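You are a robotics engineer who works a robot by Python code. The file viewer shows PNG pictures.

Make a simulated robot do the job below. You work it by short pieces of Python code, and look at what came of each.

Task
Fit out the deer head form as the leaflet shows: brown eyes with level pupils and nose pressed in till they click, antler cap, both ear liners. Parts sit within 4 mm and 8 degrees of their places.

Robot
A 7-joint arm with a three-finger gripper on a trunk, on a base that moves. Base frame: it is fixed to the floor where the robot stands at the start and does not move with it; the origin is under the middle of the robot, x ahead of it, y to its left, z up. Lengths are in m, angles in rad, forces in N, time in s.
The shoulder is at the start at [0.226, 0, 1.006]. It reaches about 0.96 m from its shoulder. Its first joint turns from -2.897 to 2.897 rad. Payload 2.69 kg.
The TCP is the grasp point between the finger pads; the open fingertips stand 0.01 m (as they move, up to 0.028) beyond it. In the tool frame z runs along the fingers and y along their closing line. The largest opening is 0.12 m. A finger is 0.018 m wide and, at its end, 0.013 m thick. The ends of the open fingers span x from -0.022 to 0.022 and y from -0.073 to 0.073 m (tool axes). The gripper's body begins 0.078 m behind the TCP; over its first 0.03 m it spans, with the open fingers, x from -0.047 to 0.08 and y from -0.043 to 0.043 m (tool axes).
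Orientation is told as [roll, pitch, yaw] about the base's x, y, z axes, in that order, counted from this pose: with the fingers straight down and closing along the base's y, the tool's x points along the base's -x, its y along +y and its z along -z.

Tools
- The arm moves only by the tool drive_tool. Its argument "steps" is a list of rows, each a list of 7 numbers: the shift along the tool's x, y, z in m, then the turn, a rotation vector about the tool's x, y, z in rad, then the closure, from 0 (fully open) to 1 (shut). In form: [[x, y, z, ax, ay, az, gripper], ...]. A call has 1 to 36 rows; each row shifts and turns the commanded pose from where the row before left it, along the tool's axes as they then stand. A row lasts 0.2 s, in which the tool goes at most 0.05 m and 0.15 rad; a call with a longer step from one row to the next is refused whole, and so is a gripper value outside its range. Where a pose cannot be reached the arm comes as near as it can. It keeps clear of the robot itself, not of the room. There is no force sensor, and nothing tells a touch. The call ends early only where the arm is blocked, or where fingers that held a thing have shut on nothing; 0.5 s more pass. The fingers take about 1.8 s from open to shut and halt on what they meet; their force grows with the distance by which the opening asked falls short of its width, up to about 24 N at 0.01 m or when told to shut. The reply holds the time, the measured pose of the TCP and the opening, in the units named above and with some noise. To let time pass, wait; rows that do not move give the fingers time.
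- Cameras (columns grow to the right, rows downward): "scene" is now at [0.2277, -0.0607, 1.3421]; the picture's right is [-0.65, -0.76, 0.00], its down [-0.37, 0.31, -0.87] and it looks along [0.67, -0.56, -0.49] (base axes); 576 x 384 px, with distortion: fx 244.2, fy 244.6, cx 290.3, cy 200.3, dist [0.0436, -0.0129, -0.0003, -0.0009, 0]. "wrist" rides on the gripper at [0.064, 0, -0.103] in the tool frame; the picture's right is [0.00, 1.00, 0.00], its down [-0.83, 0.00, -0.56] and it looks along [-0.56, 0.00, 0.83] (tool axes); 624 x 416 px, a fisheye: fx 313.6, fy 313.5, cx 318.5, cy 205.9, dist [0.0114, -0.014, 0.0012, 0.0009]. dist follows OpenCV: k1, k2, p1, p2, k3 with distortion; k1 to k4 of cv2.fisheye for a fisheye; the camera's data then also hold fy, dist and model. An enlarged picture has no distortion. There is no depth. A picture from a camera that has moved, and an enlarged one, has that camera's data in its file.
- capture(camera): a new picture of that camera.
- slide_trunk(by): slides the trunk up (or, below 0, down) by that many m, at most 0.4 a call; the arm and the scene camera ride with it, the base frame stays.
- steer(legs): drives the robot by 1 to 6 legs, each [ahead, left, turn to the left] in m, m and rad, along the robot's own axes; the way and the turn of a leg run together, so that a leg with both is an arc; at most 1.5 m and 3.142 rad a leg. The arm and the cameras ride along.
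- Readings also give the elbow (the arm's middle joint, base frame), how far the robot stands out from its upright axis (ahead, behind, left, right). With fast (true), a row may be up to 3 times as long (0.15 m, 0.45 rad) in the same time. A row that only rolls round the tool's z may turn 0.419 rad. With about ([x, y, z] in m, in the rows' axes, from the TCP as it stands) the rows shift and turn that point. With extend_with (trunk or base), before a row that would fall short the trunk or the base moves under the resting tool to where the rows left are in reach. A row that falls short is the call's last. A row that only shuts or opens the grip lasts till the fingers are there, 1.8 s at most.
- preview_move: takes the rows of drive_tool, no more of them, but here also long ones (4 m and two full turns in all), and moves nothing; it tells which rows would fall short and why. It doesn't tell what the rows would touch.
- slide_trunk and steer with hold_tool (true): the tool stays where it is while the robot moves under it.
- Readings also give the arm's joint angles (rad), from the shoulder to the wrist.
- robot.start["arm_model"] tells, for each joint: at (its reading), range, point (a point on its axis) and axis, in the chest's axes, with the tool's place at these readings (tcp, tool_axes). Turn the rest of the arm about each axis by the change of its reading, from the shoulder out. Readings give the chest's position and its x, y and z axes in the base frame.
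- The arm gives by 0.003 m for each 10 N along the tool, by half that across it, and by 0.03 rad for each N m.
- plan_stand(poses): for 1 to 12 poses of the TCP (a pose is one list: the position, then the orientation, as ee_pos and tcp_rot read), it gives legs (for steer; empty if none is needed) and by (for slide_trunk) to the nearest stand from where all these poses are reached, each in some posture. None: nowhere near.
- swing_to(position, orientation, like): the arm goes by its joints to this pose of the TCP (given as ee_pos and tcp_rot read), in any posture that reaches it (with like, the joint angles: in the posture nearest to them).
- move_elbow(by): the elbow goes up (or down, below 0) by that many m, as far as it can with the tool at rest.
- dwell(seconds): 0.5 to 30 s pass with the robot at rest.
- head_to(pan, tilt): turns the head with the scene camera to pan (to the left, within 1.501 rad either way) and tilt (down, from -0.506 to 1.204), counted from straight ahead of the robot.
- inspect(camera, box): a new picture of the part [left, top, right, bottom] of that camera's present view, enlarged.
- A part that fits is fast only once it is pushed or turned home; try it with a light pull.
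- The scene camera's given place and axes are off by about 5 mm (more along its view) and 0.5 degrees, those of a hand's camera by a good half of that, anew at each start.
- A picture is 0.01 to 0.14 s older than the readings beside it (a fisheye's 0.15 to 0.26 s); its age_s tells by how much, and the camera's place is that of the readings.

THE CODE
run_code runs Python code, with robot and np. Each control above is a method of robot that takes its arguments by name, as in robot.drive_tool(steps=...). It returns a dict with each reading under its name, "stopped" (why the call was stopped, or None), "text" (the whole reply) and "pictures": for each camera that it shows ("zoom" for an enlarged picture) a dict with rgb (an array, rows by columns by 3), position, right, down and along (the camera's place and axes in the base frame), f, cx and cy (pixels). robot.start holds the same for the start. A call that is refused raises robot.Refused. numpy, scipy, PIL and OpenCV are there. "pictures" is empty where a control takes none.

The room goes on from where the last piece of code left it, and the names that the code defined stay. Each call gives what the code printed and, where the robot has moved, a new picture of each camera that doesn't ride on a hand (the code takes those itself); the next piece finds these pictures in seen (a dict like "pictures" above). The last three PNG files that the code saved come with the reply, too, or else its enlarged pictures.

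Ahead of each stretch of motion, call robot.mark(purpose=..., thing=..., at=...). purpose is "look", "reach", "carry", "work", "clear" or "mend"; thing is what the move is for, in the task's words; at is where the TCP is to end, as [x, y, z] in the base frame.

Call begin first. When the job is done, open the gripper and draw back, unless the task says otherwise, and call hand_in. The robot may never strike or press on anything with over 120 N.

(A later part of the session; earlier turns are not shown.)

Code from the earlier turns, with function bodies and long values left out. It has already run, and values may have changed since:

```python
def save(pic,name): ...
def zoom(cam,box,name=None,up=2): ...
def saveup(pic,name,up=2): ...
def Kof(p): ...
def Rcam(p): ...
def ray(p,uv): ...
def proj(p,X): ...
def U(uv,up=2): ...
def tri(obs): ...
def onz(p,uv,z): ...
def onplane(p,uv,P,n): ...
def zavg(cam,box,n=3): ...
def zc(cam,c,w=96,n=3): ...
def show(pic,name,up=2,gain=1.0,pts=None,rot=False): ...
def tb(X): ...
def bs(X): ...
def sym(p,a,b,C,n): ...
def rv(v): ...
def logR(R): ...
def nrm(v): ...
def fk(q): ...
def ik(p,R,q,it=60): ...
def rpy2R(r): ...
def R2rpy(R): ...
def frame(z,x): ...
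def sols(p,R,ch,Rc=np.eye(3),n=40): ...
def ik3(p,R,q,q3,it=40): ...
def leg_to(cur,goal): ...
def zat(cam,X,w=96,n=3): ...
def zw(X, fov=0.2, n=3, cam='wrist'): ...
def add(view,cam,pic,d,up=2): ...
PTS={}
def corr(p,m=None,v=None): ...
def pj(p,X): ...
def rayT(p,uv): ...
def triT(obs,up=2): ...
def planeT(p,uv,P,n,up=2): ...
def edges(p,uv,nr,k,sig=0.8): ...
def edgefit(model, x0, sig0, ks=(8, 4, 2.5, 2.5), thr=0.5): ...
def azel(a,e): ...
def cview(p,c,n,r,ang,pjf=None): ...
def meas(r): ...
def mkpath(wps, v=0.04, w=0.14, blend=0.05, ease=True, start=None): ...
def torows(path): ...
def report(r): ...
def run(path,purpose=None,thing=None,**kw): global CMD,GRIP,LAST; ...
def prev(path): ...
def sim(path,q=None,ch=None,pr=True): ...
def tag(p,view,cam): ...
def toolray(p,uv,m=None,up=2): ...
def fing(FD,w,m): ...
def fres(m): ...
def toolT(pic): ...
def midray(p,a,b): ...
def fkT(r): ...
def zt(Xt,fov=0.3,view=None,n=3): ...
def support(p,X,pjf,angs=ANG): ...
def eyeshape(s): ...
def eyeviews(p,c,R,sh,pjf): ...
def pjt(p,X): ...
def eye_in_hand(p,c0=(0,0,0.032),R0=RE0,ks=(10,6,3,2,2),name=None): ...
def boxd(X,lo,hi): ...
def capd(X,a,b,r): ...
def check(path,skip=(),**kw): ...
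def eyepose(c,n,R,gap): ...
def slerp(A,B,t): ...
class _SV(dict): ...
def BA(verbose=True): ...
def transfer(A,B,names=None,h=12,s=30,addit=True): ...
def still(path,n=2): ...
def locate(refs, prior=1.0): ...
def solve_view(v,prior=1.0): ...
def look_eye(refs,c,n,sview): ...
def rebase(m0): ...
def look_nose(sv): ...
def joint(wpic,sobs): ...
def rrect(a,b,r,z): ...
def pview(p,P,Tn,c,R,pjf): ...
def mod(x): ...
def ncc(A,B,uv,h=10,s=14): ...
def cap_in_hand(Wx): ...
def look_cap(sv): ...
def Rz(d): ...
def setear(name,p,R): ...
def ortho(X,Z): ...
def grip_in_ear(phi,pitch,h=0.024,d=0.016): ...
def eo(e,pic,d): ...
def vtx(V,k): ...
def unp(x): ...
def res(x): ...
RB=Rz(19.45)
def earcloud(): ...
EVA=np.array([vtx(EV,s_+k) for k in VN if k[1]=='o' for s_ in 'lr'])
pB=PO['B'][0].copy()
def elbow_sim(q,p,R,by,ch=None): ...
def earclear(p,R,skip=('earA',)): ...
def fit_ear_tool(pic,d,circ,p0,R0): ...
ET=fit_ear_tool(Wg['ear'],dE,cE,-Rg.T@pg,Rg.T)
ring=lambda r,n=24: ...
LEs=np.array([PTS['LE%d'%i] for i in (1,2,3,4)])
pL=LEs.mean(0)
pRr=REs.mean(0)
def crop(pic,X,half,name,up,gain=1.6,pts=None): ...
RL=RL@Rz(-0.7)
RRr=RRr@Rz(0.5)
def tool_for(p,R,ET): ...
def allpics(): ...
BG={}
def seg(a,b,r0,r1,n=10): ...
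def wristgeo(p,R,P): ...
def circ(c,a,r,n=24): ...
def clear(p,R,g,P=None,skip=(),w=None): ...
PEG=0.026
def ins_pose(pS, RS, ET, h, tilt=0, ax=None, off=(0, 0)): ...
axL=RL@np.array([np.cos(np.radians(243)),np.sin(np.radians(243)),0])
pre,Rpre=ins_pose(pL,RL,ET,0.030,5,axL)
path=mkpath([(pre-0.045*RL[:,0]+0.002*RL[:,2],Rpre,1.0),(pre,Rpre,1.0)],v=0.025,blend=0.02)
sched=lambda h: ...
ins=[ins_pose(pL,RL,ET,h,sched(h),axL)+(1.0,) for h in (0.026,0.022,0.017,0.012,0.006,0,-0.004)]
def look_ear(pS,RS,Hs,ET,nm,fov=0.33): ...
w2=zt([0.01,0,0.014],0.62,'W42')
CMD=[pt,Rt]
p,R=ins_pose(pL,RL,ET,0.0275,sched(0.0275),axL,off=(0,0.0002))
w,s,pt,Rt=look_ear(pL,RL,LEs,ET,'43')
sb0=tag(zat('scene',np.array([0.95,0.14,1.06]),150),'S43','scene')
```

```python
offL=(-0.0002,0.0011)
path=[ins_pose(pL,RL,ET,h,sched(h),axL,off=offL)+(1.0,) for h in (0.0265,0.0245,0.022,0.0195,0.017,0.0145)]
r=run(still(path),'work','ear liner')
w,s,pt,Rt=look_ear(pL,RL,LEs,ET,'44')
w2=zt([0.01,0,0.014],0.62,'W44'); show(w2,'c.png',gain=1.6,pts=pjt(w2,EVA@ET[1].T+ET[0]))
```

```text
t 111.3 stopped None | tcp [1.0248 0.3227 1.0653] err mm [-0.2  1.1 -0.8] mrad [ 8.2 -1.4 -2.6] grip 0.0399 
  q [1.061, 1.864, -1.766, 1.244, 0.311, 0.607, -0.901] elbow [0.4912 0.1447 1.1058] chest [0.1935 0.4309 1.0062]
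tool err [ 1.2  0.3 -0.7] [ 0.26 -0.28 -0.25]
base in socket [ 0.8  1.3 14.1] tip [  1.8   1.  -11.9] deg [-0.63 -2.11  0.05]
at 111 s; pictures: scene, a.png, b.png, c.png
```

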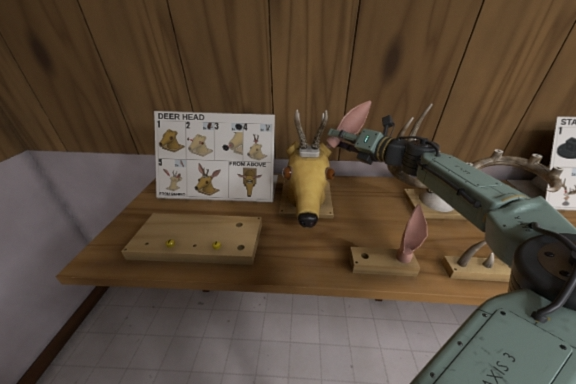

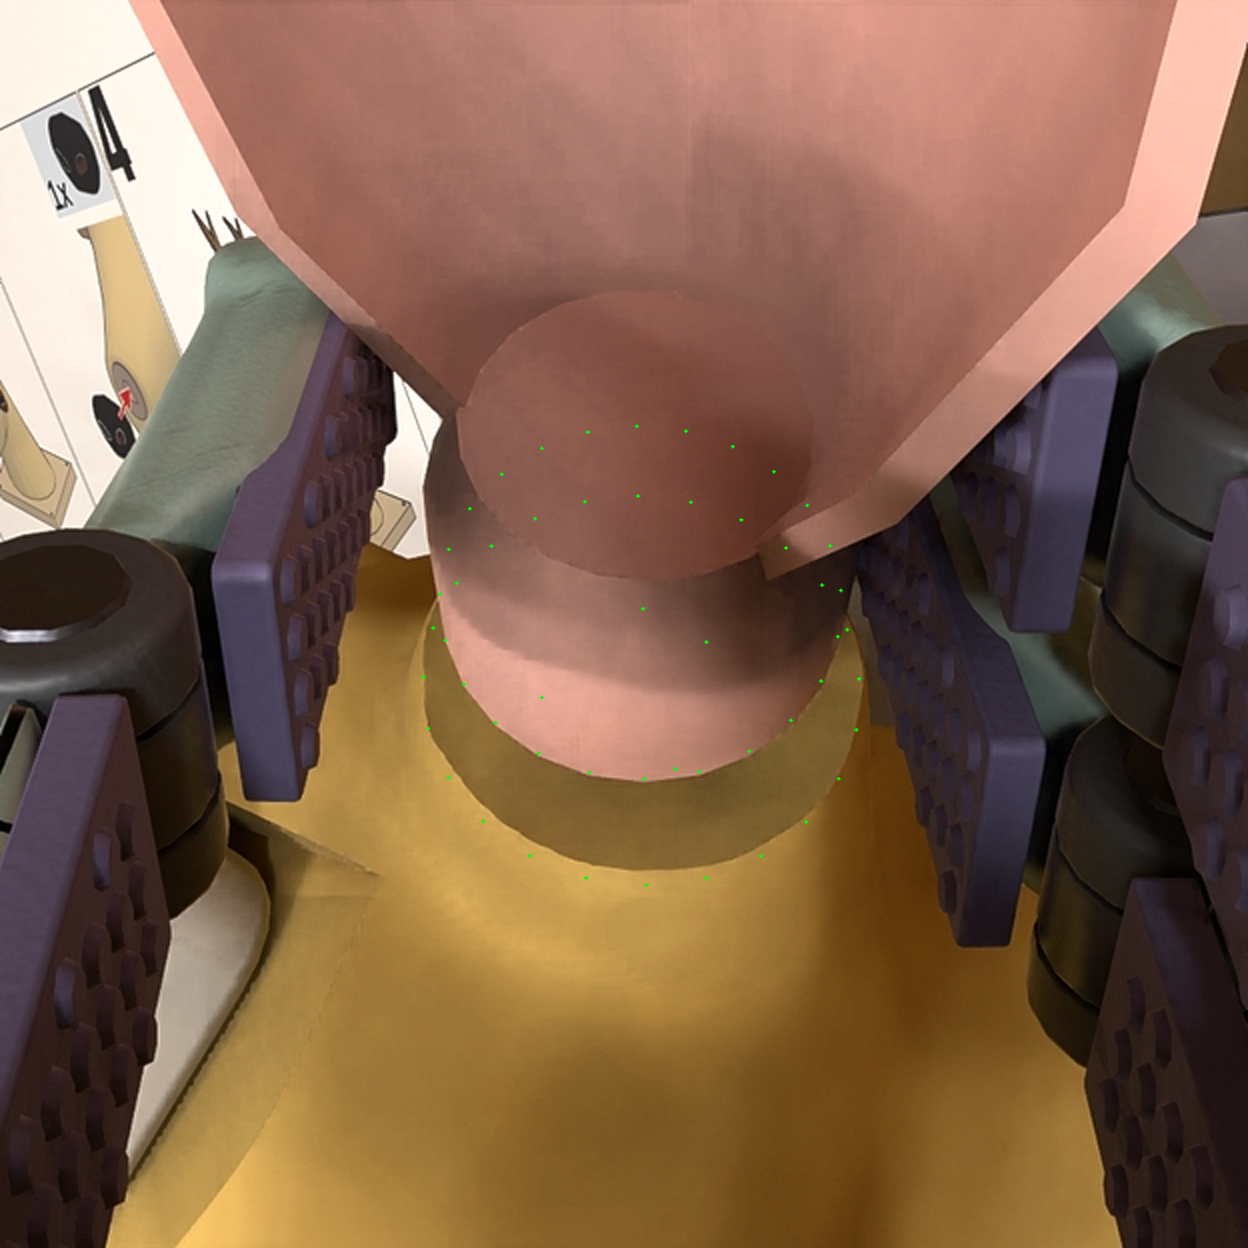

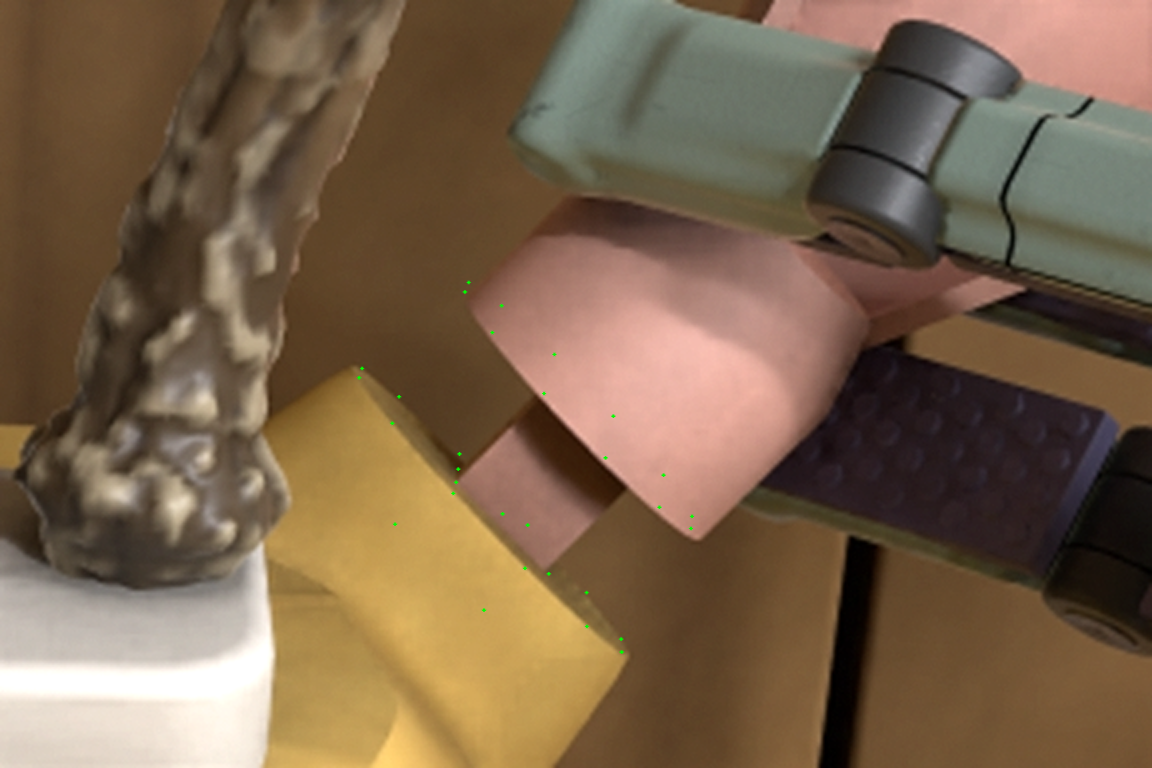

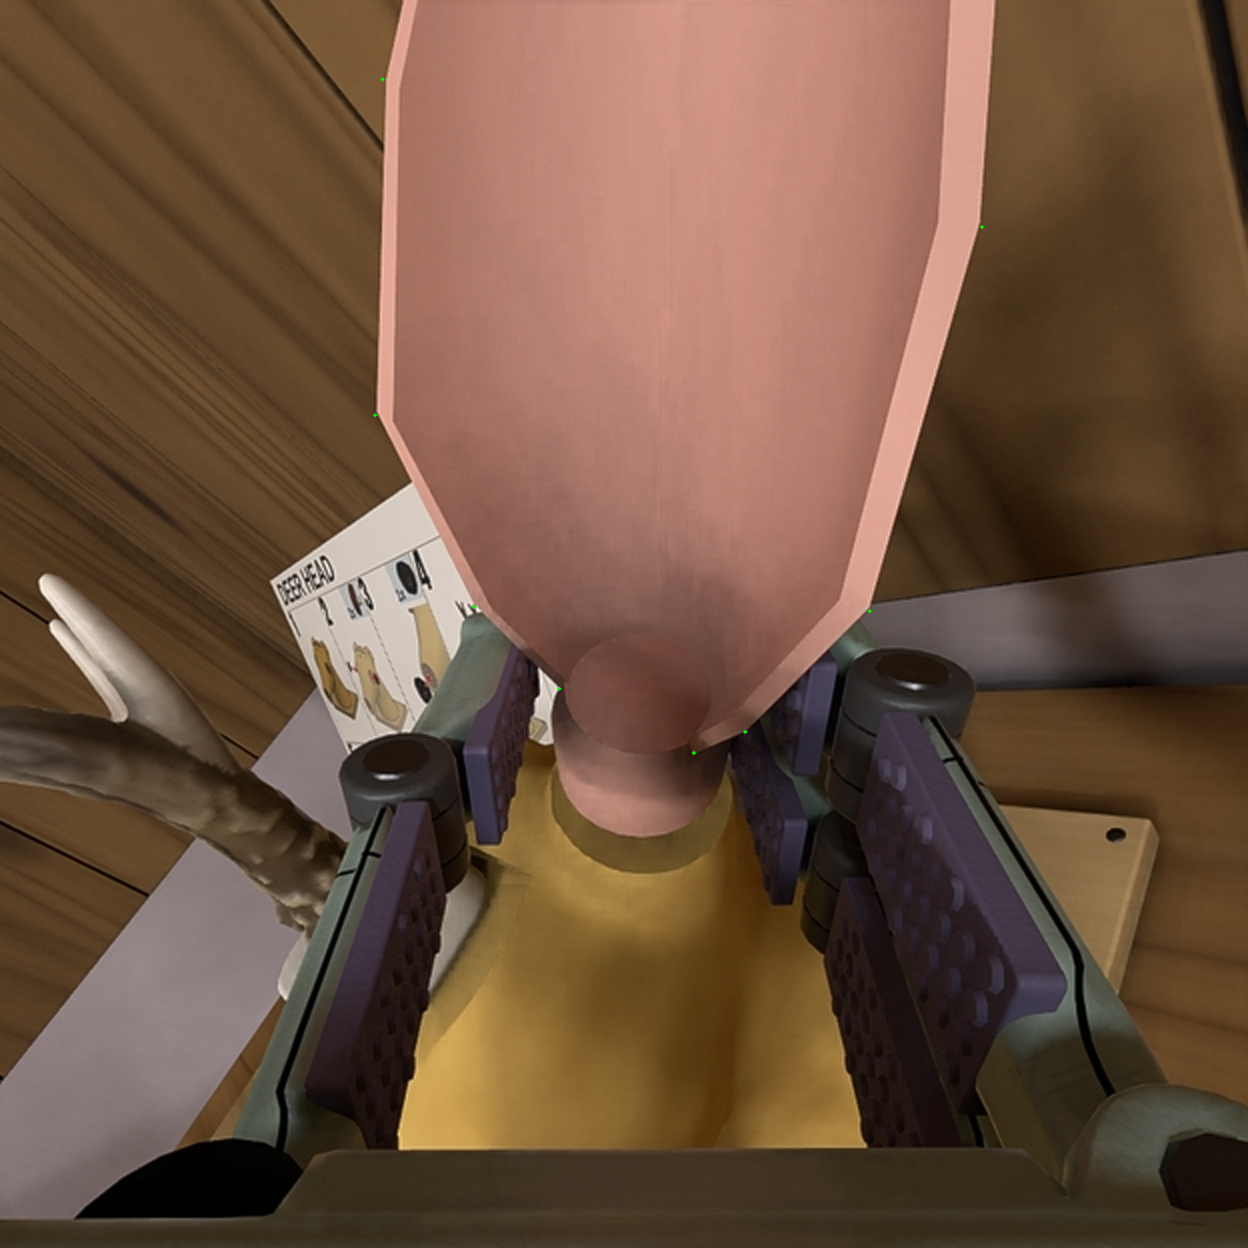

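```python
offL=(-0.0002,0.0009)
path=[ins_pose(pL,RL,ET,h,sched(h),axL,off=offL)+(1.0,) for h in (0.012,0.009,0.006,0.003,0.0005,-0.0015,-0.0035)]
r=run(still(path),'work','ear liner')
w,s,pt,Rt=look_ear(pL,RL,LEs,ET,'45'); show(s,'b.png',gain=1.7)
w2=zt([0.01,0,0.014],0.62,'W45'); show(w2,'c.png',gain=1.6,pts=pjt(w2,EVA@ET[1].T+ET[0]))
```

```text
t 113.2 stopped None | tcp [1.0254 0.3316 1.0536] err mm [ 1.5 -1.5  1.2] mrad [10.5 -5.8 -0.3] grip 0.0385 
  q [1.049, 1.845, -1.772, 1.243, 0.309, 0.618, -0.89] elbow [0.4973 0.1467 1.1001] chest [0.1932 0.4308 1.0063]
tool err [ 1.  -1.7  1.5] [ 0.28 -0.43 -0.06]
base in socket [ 0.6  0.9 -1.1] tip [  0.8   1.  -27.1] deg [ 0.24 -0.35  0.29]
at 113 s; pictures: scene, a.png, b.png, c.png
```

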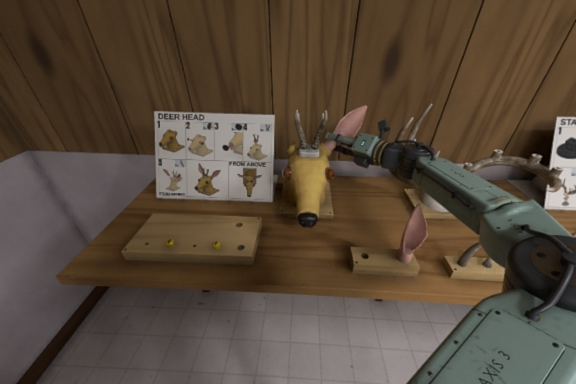

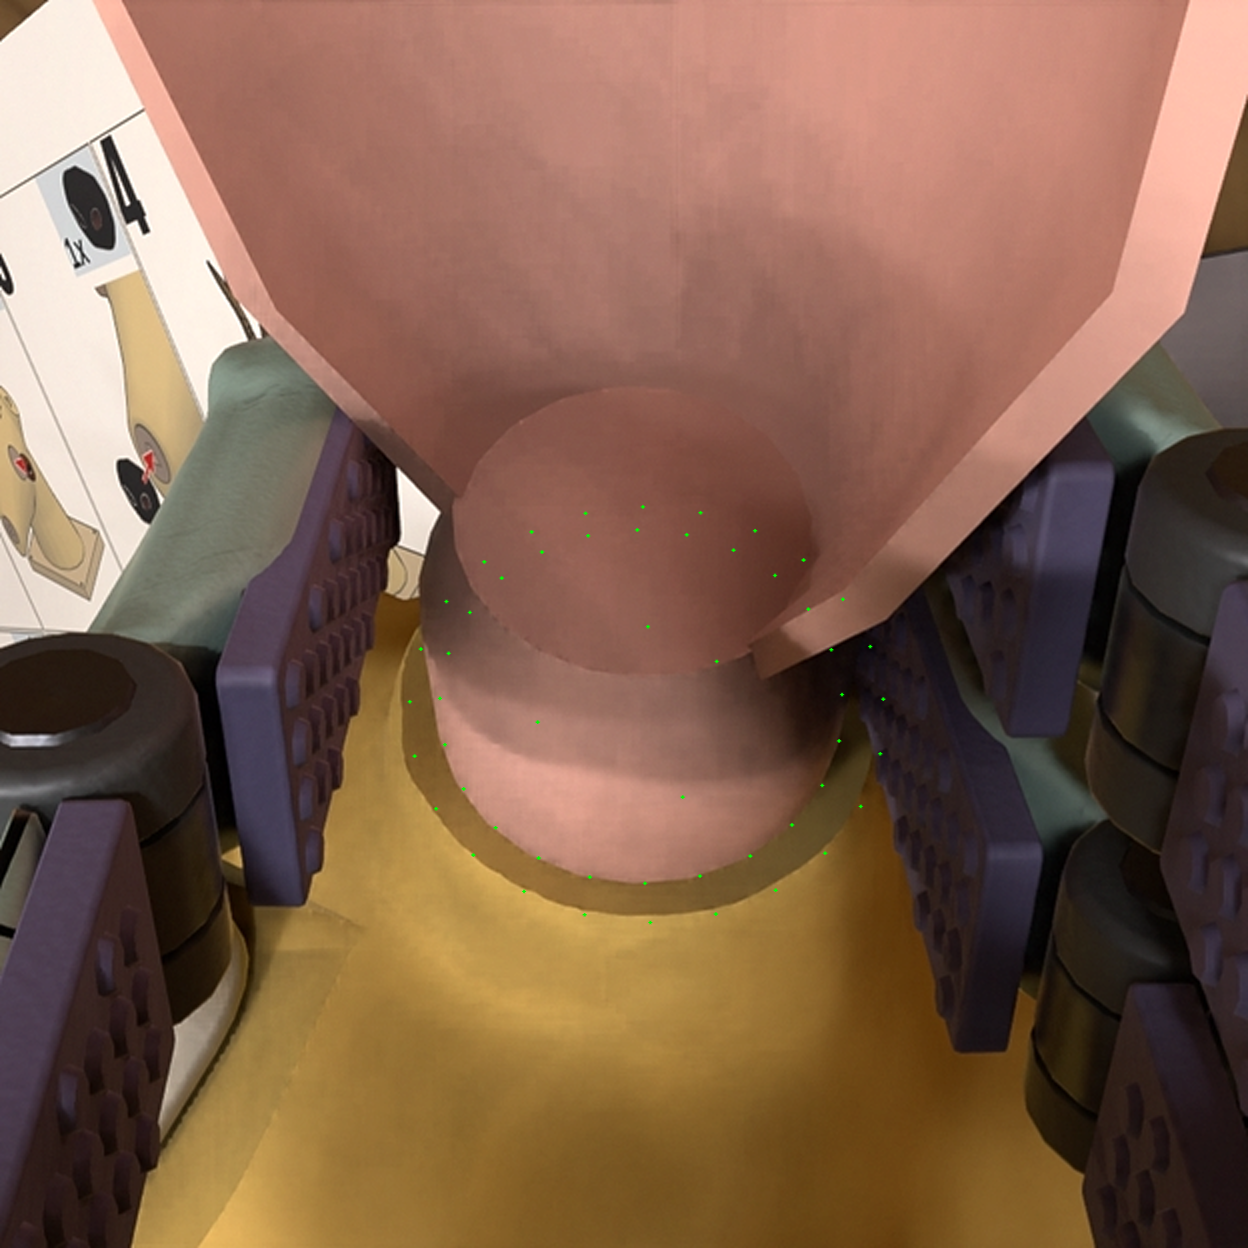

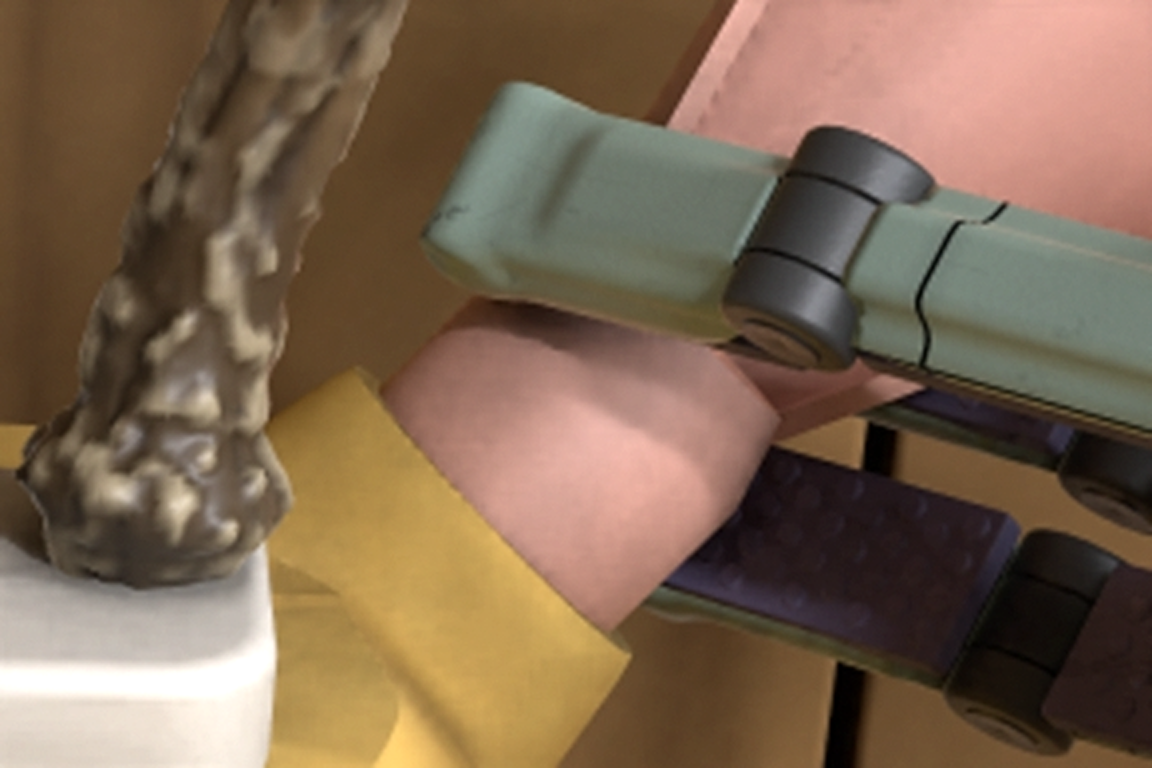

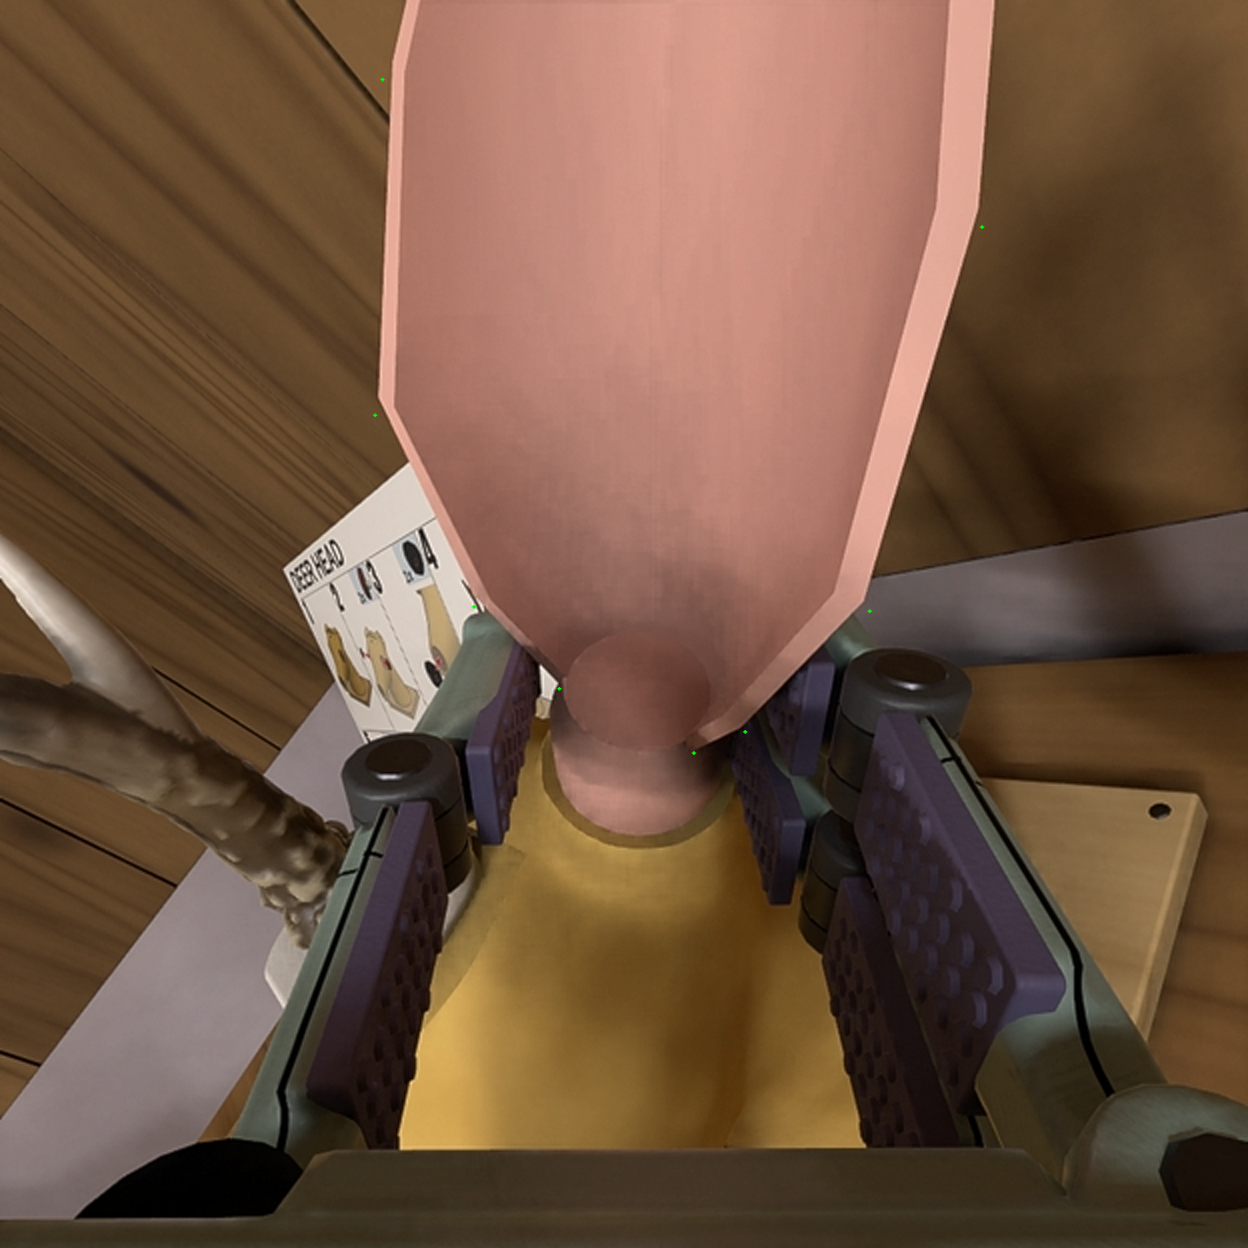

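```python
p,R=ins_pose(pL,RL,ET,-0.0012,0,axL,off=offL)
r=run([(p,R,1.0),(p,R,0.52)],'clear','ear liner')
w,s,pt,Rt=look_ear(pL,RL,LEs,ET,'46')
s=tag(zat('scene',pL+0.07*RL[:,2],90),'S46','scene'); show(s,'b.png',gain=1.7,pts=pj(s,EVA@RL.T+pL))
w2=zt([0.01,0,0.014],0.62,'W46'); show(w2,'c.png',gain=1.6,pts=pj(w2,EVA@RL.T+pL))
setear('earA',pL,RL)
```

```text
t 114.3 stopped None | tcp [1.0253 0.333  1.0538] err mm [ 1.   1.5 -0.3] mrad [ 5.5 -0.4 -2.6] grip 0.058 
  q [1.047, 1.85, -1.775, 1.244, 0.305, 0.618, -0.885] elbow [0.4982 0.1474 1.0968] chest [0.1934 0.4311 1.0062]
tool err [ 1.5  1.5 -1.6] [ 0.3  -0.16 -0.04]
base in socket [ 1.7  1.1 -3.1] tip [  1.8   1.3 -29.1] deg [ 0.28 -0.14  0.13]
at 114 s; pictures: scene, a.png, b.png, c.png
```

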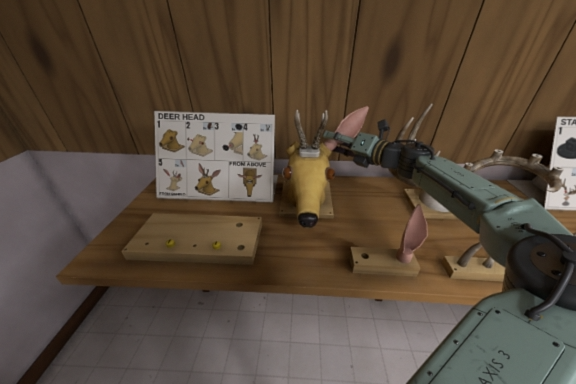

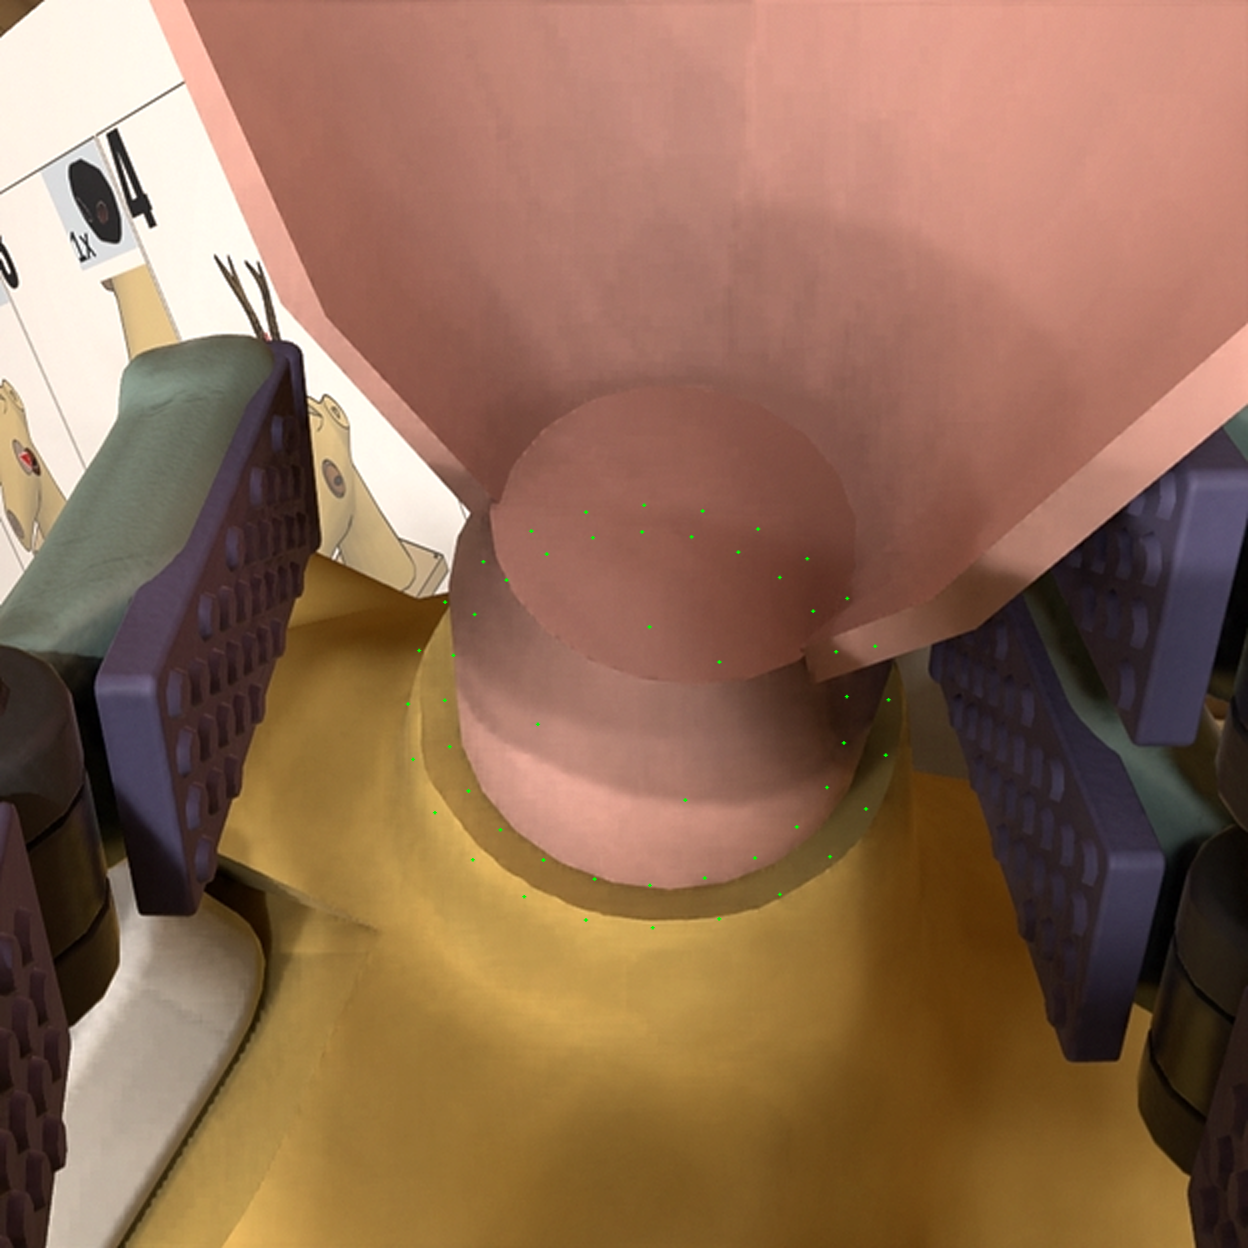

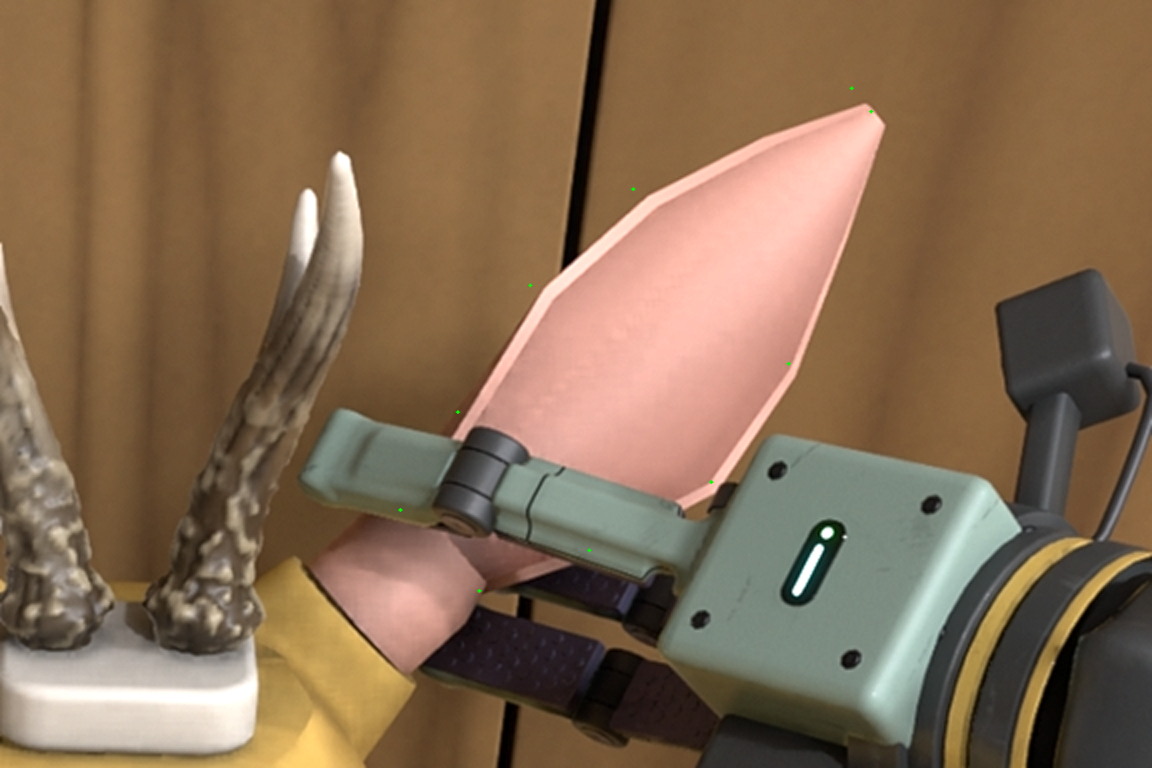

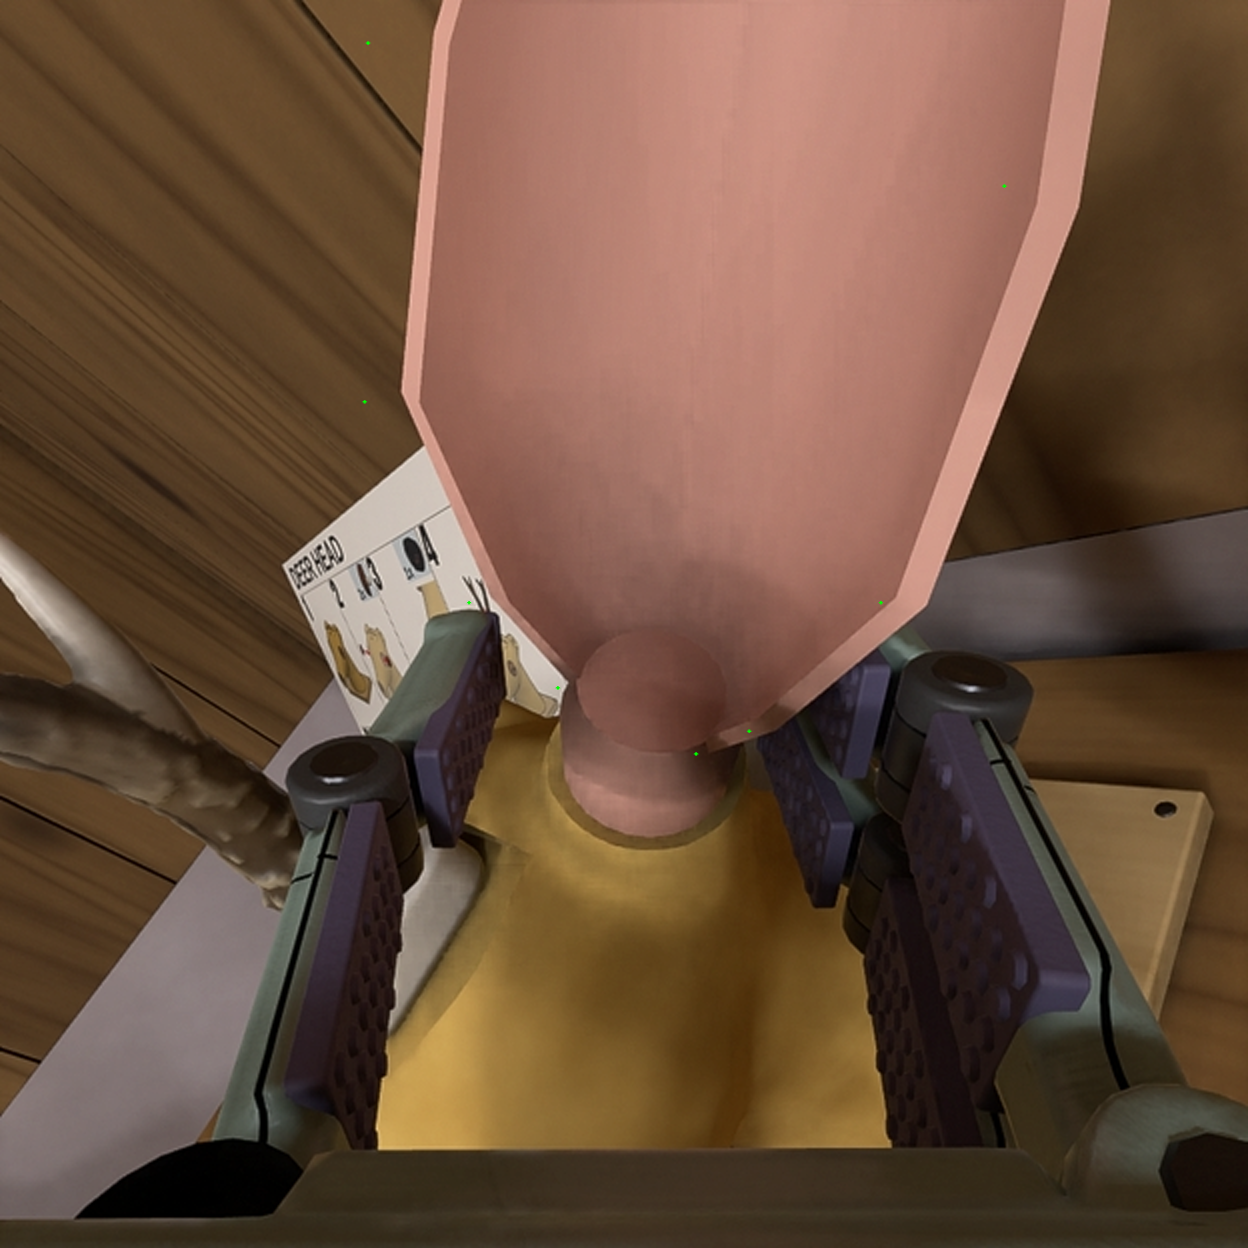

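```python
E2=fit_ear_tool(w2,dict(l2o=(401,390),l2i=(419,402),l3i=(450,40),r3o=(1079,208),r3i=(1034,208),r2o=(927,605),r2i=(897,595),r0o=(709,752),r1o=(765,730),r1i=(744,718)),[(0,(646,836)),(0,(570,790)),(0,(724,790)),(1,(581,690)),(1,(727,692)),(1,(655,752))],*ET)
pt,Rt=toolT(w2); pLe,RLe=pt+Rt@E2[0],Rt@E2[1]; print((RL.T@(pLe-pL)*1e3).round(1),np.degrees(logR(RL.T@RLe)))
ptrue=pL-Rt@E2[0]; print('true tool - CMD',ptrue-CMD[0]); setear('earA',pL,RLe)
# dense cloud and pad contacts for grips from the other side
def dense():
    P=[]
    for h in np.linspace(0,0.028,29):
        r_=np.interp(h,[0,0.018,0.028],[.018,.018,.0143])
        P+=[[r_*np.cos(a),r_*np.sin(a),h] for a in np.linspace(0,2*np.pi,72,endpoint=False)]
    H=[0.026,0.05,0.08,0.11]
    for h in np.linspace(0.026,0.1,75):
        hw=np.interp(h,H,[0.0145,0.0235,0.0324,0.0282]); xe=np.interp(h,H,[-0.0068,-0.0134,-0.0124,-0.002]); xb=np.interp(h,[0.026,0.05,0.16],[0.015,0.017,0.018])
        P+=[[xe+(xb-xe)*np.cos(a),hw*np.sin(a),h] for a in np.linspace(-np.pi/2,np.pi/2,37)]
    return np.array(P)
ED=dense()
def contacts(pg,Rg):
    T=(ED-pg)@Rg; o={}
    for k,(x0,x1,sg) in dict(th=(-.009,.009,-1),lo=(-.022,-.004,1),up=(.004,.022,1)).items():
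        m=(T[:,0]>x0)&(T[:,0]<x1)&(T[:,2]<0.028)&(T[:,2]>-0.008); i=np.argmax(np.where(m,sg*T[:,1],-1)); o[k]=(T[i],ED[i])
    return o
def grip2(phi,pitch,d=0.014,gap=0.003,wo=0.029):
    best=None
    for roll in np.arange(-4,16,0.5):
        pg,Rg=grip_in_ear(phi,pitch,h=0.03,d=d); Rg=Rg@Rz(roll)
        low=(pg+Rg@np.array([-.022,wo+0.011,0.027]))[2]; pg=pg+[0,0,gap-low]
        c=contacts(pg,Rg); e=abs(c['lo'][0][1]-c['up'][0][1])
        if best is None or e<best[0]: best=(e,roll,pg,Rg,c)
    e,roll,pg,Rg,c=best; mid=(c['th'][0][1]+c['up'][0][1])/2; pg=pg+mid*Rg[:,1]
    return pg,Rg,roll,contacts(pg,Rg)
for phi in (30,-30,-40,-50,-60,-70):
    g,G,roll,c=grip2(phi,26); pS,RS=pRr+RRr@g,RRr@G; cl=clear(pS,RS,0.5)
    print(phi,'roll',roll,'h',round((g+0.014*G[:,2])[2],4),{k:(v[0]*1e3).round(1).tolist()+[round(v[1][2]*1e3)] for k,v in c.items()},cl['ant'],cl['head'],cl['leaf'],(pS-0.235*RS[:,2]).round(3))
```

```text
rms 2.43 shift mm [ 1.98  0.95 -2.42] deg [ 1.65 -0.06  2.08] sd [0.11 0.18 0.15] [0.24 0.13 0.1 ]
[ 1.1 -0.4 -0.2] [2.4949 1.2001 0.6999]
true tool - CMD [ 0.0005  0.0015 -0.001 ]
30 roll 3.0 h 0.0304 {'th': [8.6, -21.3, 9.9, 41], 'lo': [-21.8, 21.2, 25.1, 5], 'up': [21.7, 21.3, -6.7, 58]} (-0.003, 'body') (0.009, 'fing') (0.09, 'fing') [0.86  0.504 1.229]
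-30 roll 13.0 h 0.0359 {'th': [8.8, -23.0, -5.9, 57], 'lo': [-21.4, 22.8, 26.7, 7], 'up': [21.4, 23.0, 7.2, 53]} (0.025, 'fing') (0.012, 'fing') (0.063, 'fing') [0.86  0.669 1.081]
-40 roll 12.0 h 0.0353 {'th': [8.7, -21.7, 2.5, 52], 'lo': [-21.3, 21.8, 26.5, 7], 'up': [20.3, 21.7, 12.0, 50]} (0.023, 'fing') (0.014, 'fing') (0.063, 'fing') [0.881 0.69  1.057]
-50 roll 9.0 h 0.0336 {'th': [8.7, -20.3, 5.4, 48], 'lo': [-21.9, 20.2, 26.2, 6], 'up': [21.4, 20.3, 15.7, 49]} (0.022, 'fing') (0.015, 'fing') (0.063, 'knuck') [0.908 0.706 1.034]
-60 roll 5.5 h 0.0317 {'th': [8.9, -18.8, 7.9, 44], 'lo': [-21.4, 18.8, 25.3, 6], 'up': [21.4, 18.8, 19.1, 47]} (0.023, 'fing') (0.016, 'fing') (0.058, 'knuck') [0.939 0.718 1.013]
-70 roll 1.0 h 0.0291 {'th': [-8.9, -17.9, 21.7, 18], 'lo': [-21.3, 18.0, 24.6, 5], 'up': [21.7, 17.9, 21.6, 45]} (0.026, 'fing') (0.015, 'fing') (0.052, 'knuck') [0.974 0.726 0.995]
at 114 s; pictures: none, as the robot has not moved
```

```python
pg2,Rg2,roll,c=grip2(-68,26,d=0.013); print(roll,{k:(v[0]*1e3).round(1) for k,v in c.items()})
pBg,RBg=pB+RB@pg2,RB@Rg2; pRg,RRg=pRr+RRr@pg2,RRr@Rg2
CMD=[ptrue.copy(),Rt.copy()]
p0,R0=CMD[0].copy(),CMD[1].copy()
def about_tip(p,R,w): R2=rv(np.array(w))@R; return p+0.02*R[:,2]-0.02*R2[:,2],R2
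a1=about_tip(p0-0.025*R0[:,2]+0.002*R0[:,1],R0,[0,0,np.radians(-3)])
a2=about_tip(p0-0.06*R0[:,2]+0.004*R0[:,1],R0,[0,np.radians(3),np.radians(-12)])
a3=(np.array([0.88,0.29,1.07]),slerp(a2[1],RBg,0.3))
a4=(np.array([0.73,0.29,1.0]),slerp(a2[1],RBg,0.8))
preB=pBg-0.065*RBg[:,2]
out=mkpath([a1+(0.48,),a2+(0.48,)],v=0.016,blend=0.01,ease=False)
go=out+mkpath([a3+(0.5,),a4+(0.52,),(pBg-0.09*RBg[:,2]+[0,0,0.005],RBg,0.53),(preB,RBg,0.53)],v=0.04,blend=0.05,start=out[-1])
def check3(path,skip=(),**kw):
    for (p,R,g),(q,ok,P) in zip(path,sim(path,pr=False,**kw)):
        c=clear(p,R,g,P,skip); ks=sorted(c,key=lambda k:c[k][0])[:3]
        print(p.round(3),'' if ok else 'NOIK',q.round(2),'el',P[3].round(2),' '.join('%s %.3f %s;'%((k,)+c[k]) for k in ks))
print(len(go)); check3([(p0,R0,0.52)]+go); prev(go)
```

```text
2.0 {'th': array([ -8.8, -17.9,  19.3]), 'lo': array([-21.3,  17.7,  23. ]), 'up': array([21.8, 17.9, 20.2])}
17
[1.025 0.333 1.053]  [ 1.05  1.85 -1.77  1.25  0.31  0.62 -0.89] el [0.5  0.15 1.1 ] head 0.001 fing; earA 0.004 fing; big 0.018 link;
[1.014 0.322 1.054]  [ 1.1   1.85 -1.76  1.31  0.31  0.58 -0.9 ] el [0.48 0.14 1.1 ] earA 0.006 fing; head 0.010 fing; big 0.022 wr;
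[1.004 0.312 1.054]  [ 1.15  1.87 -1.75  1.38  0.32  0.52 -0.9 ] el [0.47 0.13 1.11] earA 0.009 fing; big 0.020 body; head 0.022 fing;
[0.993 0.302 1.056]  [ 1.21  1.9  -1.74  1.47  0.34  0.43 -0.88] el [0.45 0.12 1.12] earA 0.012 fing; big 0.019 body; ant 0.031 fing;
[0.982 0.292 1.057]  [ 1.27  1.93 -1.73  1.55  0.36  0.34 -0.86] el [0.43 0.12 1.13] earA 0.018 fing; big 0.025 body; earB 0.031 j6;
[0.966 0.292 1.059]  [ 1.32  1.98 -1.72  1.64  0.37  0.25 -0.85] el [0.41 0.12 1.14] earA 0.029 fing; big 0.039 body; ant 0.039 fing;
[0.934 0.291 1.063]  [ 1.42  2.09 -1.69  1.81  0.4   0.09 -0.81] el [0.38 0.12 1.18] ant 0.049 fing; big 0.054 knuck; earA 0.061 fing;
[0.903 0.291 1.065]  [ 1.52  2.16 -1.63  1.96  0.95 -0.08 -1.31] el [0.34 0.13 1.21] big 0.066 knuck; ant 0.066 fing; earB 0.074 body;
[0.873 0.29  1.062]  [ 1.6   2.16 -1.52  2.09  0.94 -0.29 -1.29] el [0.32 0.13 1.21] big 0.076 fing; head 0.079 fing; earB 0.085 body;
[0.844 0.29  1.053]  [ 1.65  2.16 -1.44  2.21  0.92 -0.49 -1.24] el [0.3  0.13 1.21] earB 0.079 knuck; head 0.080 fing; big 0.086 fing;
[0.816 0.29  1.04 ]  [ 1.68  2.16 -1.38  2.31  0.91 -0.69 -1.2 ] el [0.3  0.13 1.21] earB 0.071 knuck; head 0.080 fing; big 0.103 fing;
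[0.787 0.29  1.027]  [ 1.68  2.16 -1.34  2.4   0.92 -0.9  -1.17] el [0.3  0.14 1.21] earB 0.063 knuck; head 0.081 fing; big 0.121 fing;
[0.76  0.289 1.013]  [ 1.65  2.16 -1.32  2.48  0.94 -1.11 -1.13] el [0.31 0.14 1.21] earB 0.050 fing; head 0.082 fing; big 0.141 fing;
[0.735 0.282 0.995]  [ 1.6   2.16 -1.35  2.54  0.94 -1.3  -1.08] el [0.32 0.14 1.21] earB 0.043 fing; head 0.086 knuck; big 0.160 fing;
[0.715 0.267 0.97 ] NOIK [ 1.53  2.16 -1.44  2.57  0.92 -1.46 -1.03] el [0.34 0.14 1.21] earB 0.039 fing; head 0.098 knuck; big 0.173 fing;
[0.703 0.245 0.943] NOIK [ 1.46  2.15 -1.57  2.57  0.87 -1.56 -0.97] el [0.36 0.14 1.2 ] earB 0.034 fing; head 0.116 knuck; big 0.172 fing;
[0.704 0.228 0.924]  [ 1.44  2.14 -1.67  2.56  0.8  -1.58 -0.94] el [0.37 0.13 1.2 ] earB 0.029 fing; head 0.126 knuck; big 0.167 fing;
[0.711 0.22  0.916]  [ 1.43  2.13 -1.71  2.53  0.77 -1.57 -0.95] el [0.37 0.13 1.19] earB 0.024 fing; head 0.129 knuck; big 0.162 fing;
would fall short: row 15 (row 15: joint 4 at its end (1 is at the shoulder); short by 0.038 m and 0.105 rad; another posture of the arm reaches the last pose; with extend_with the robot looks for a place from which the rows are in reach)
at 114 s; pictures: scene
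```

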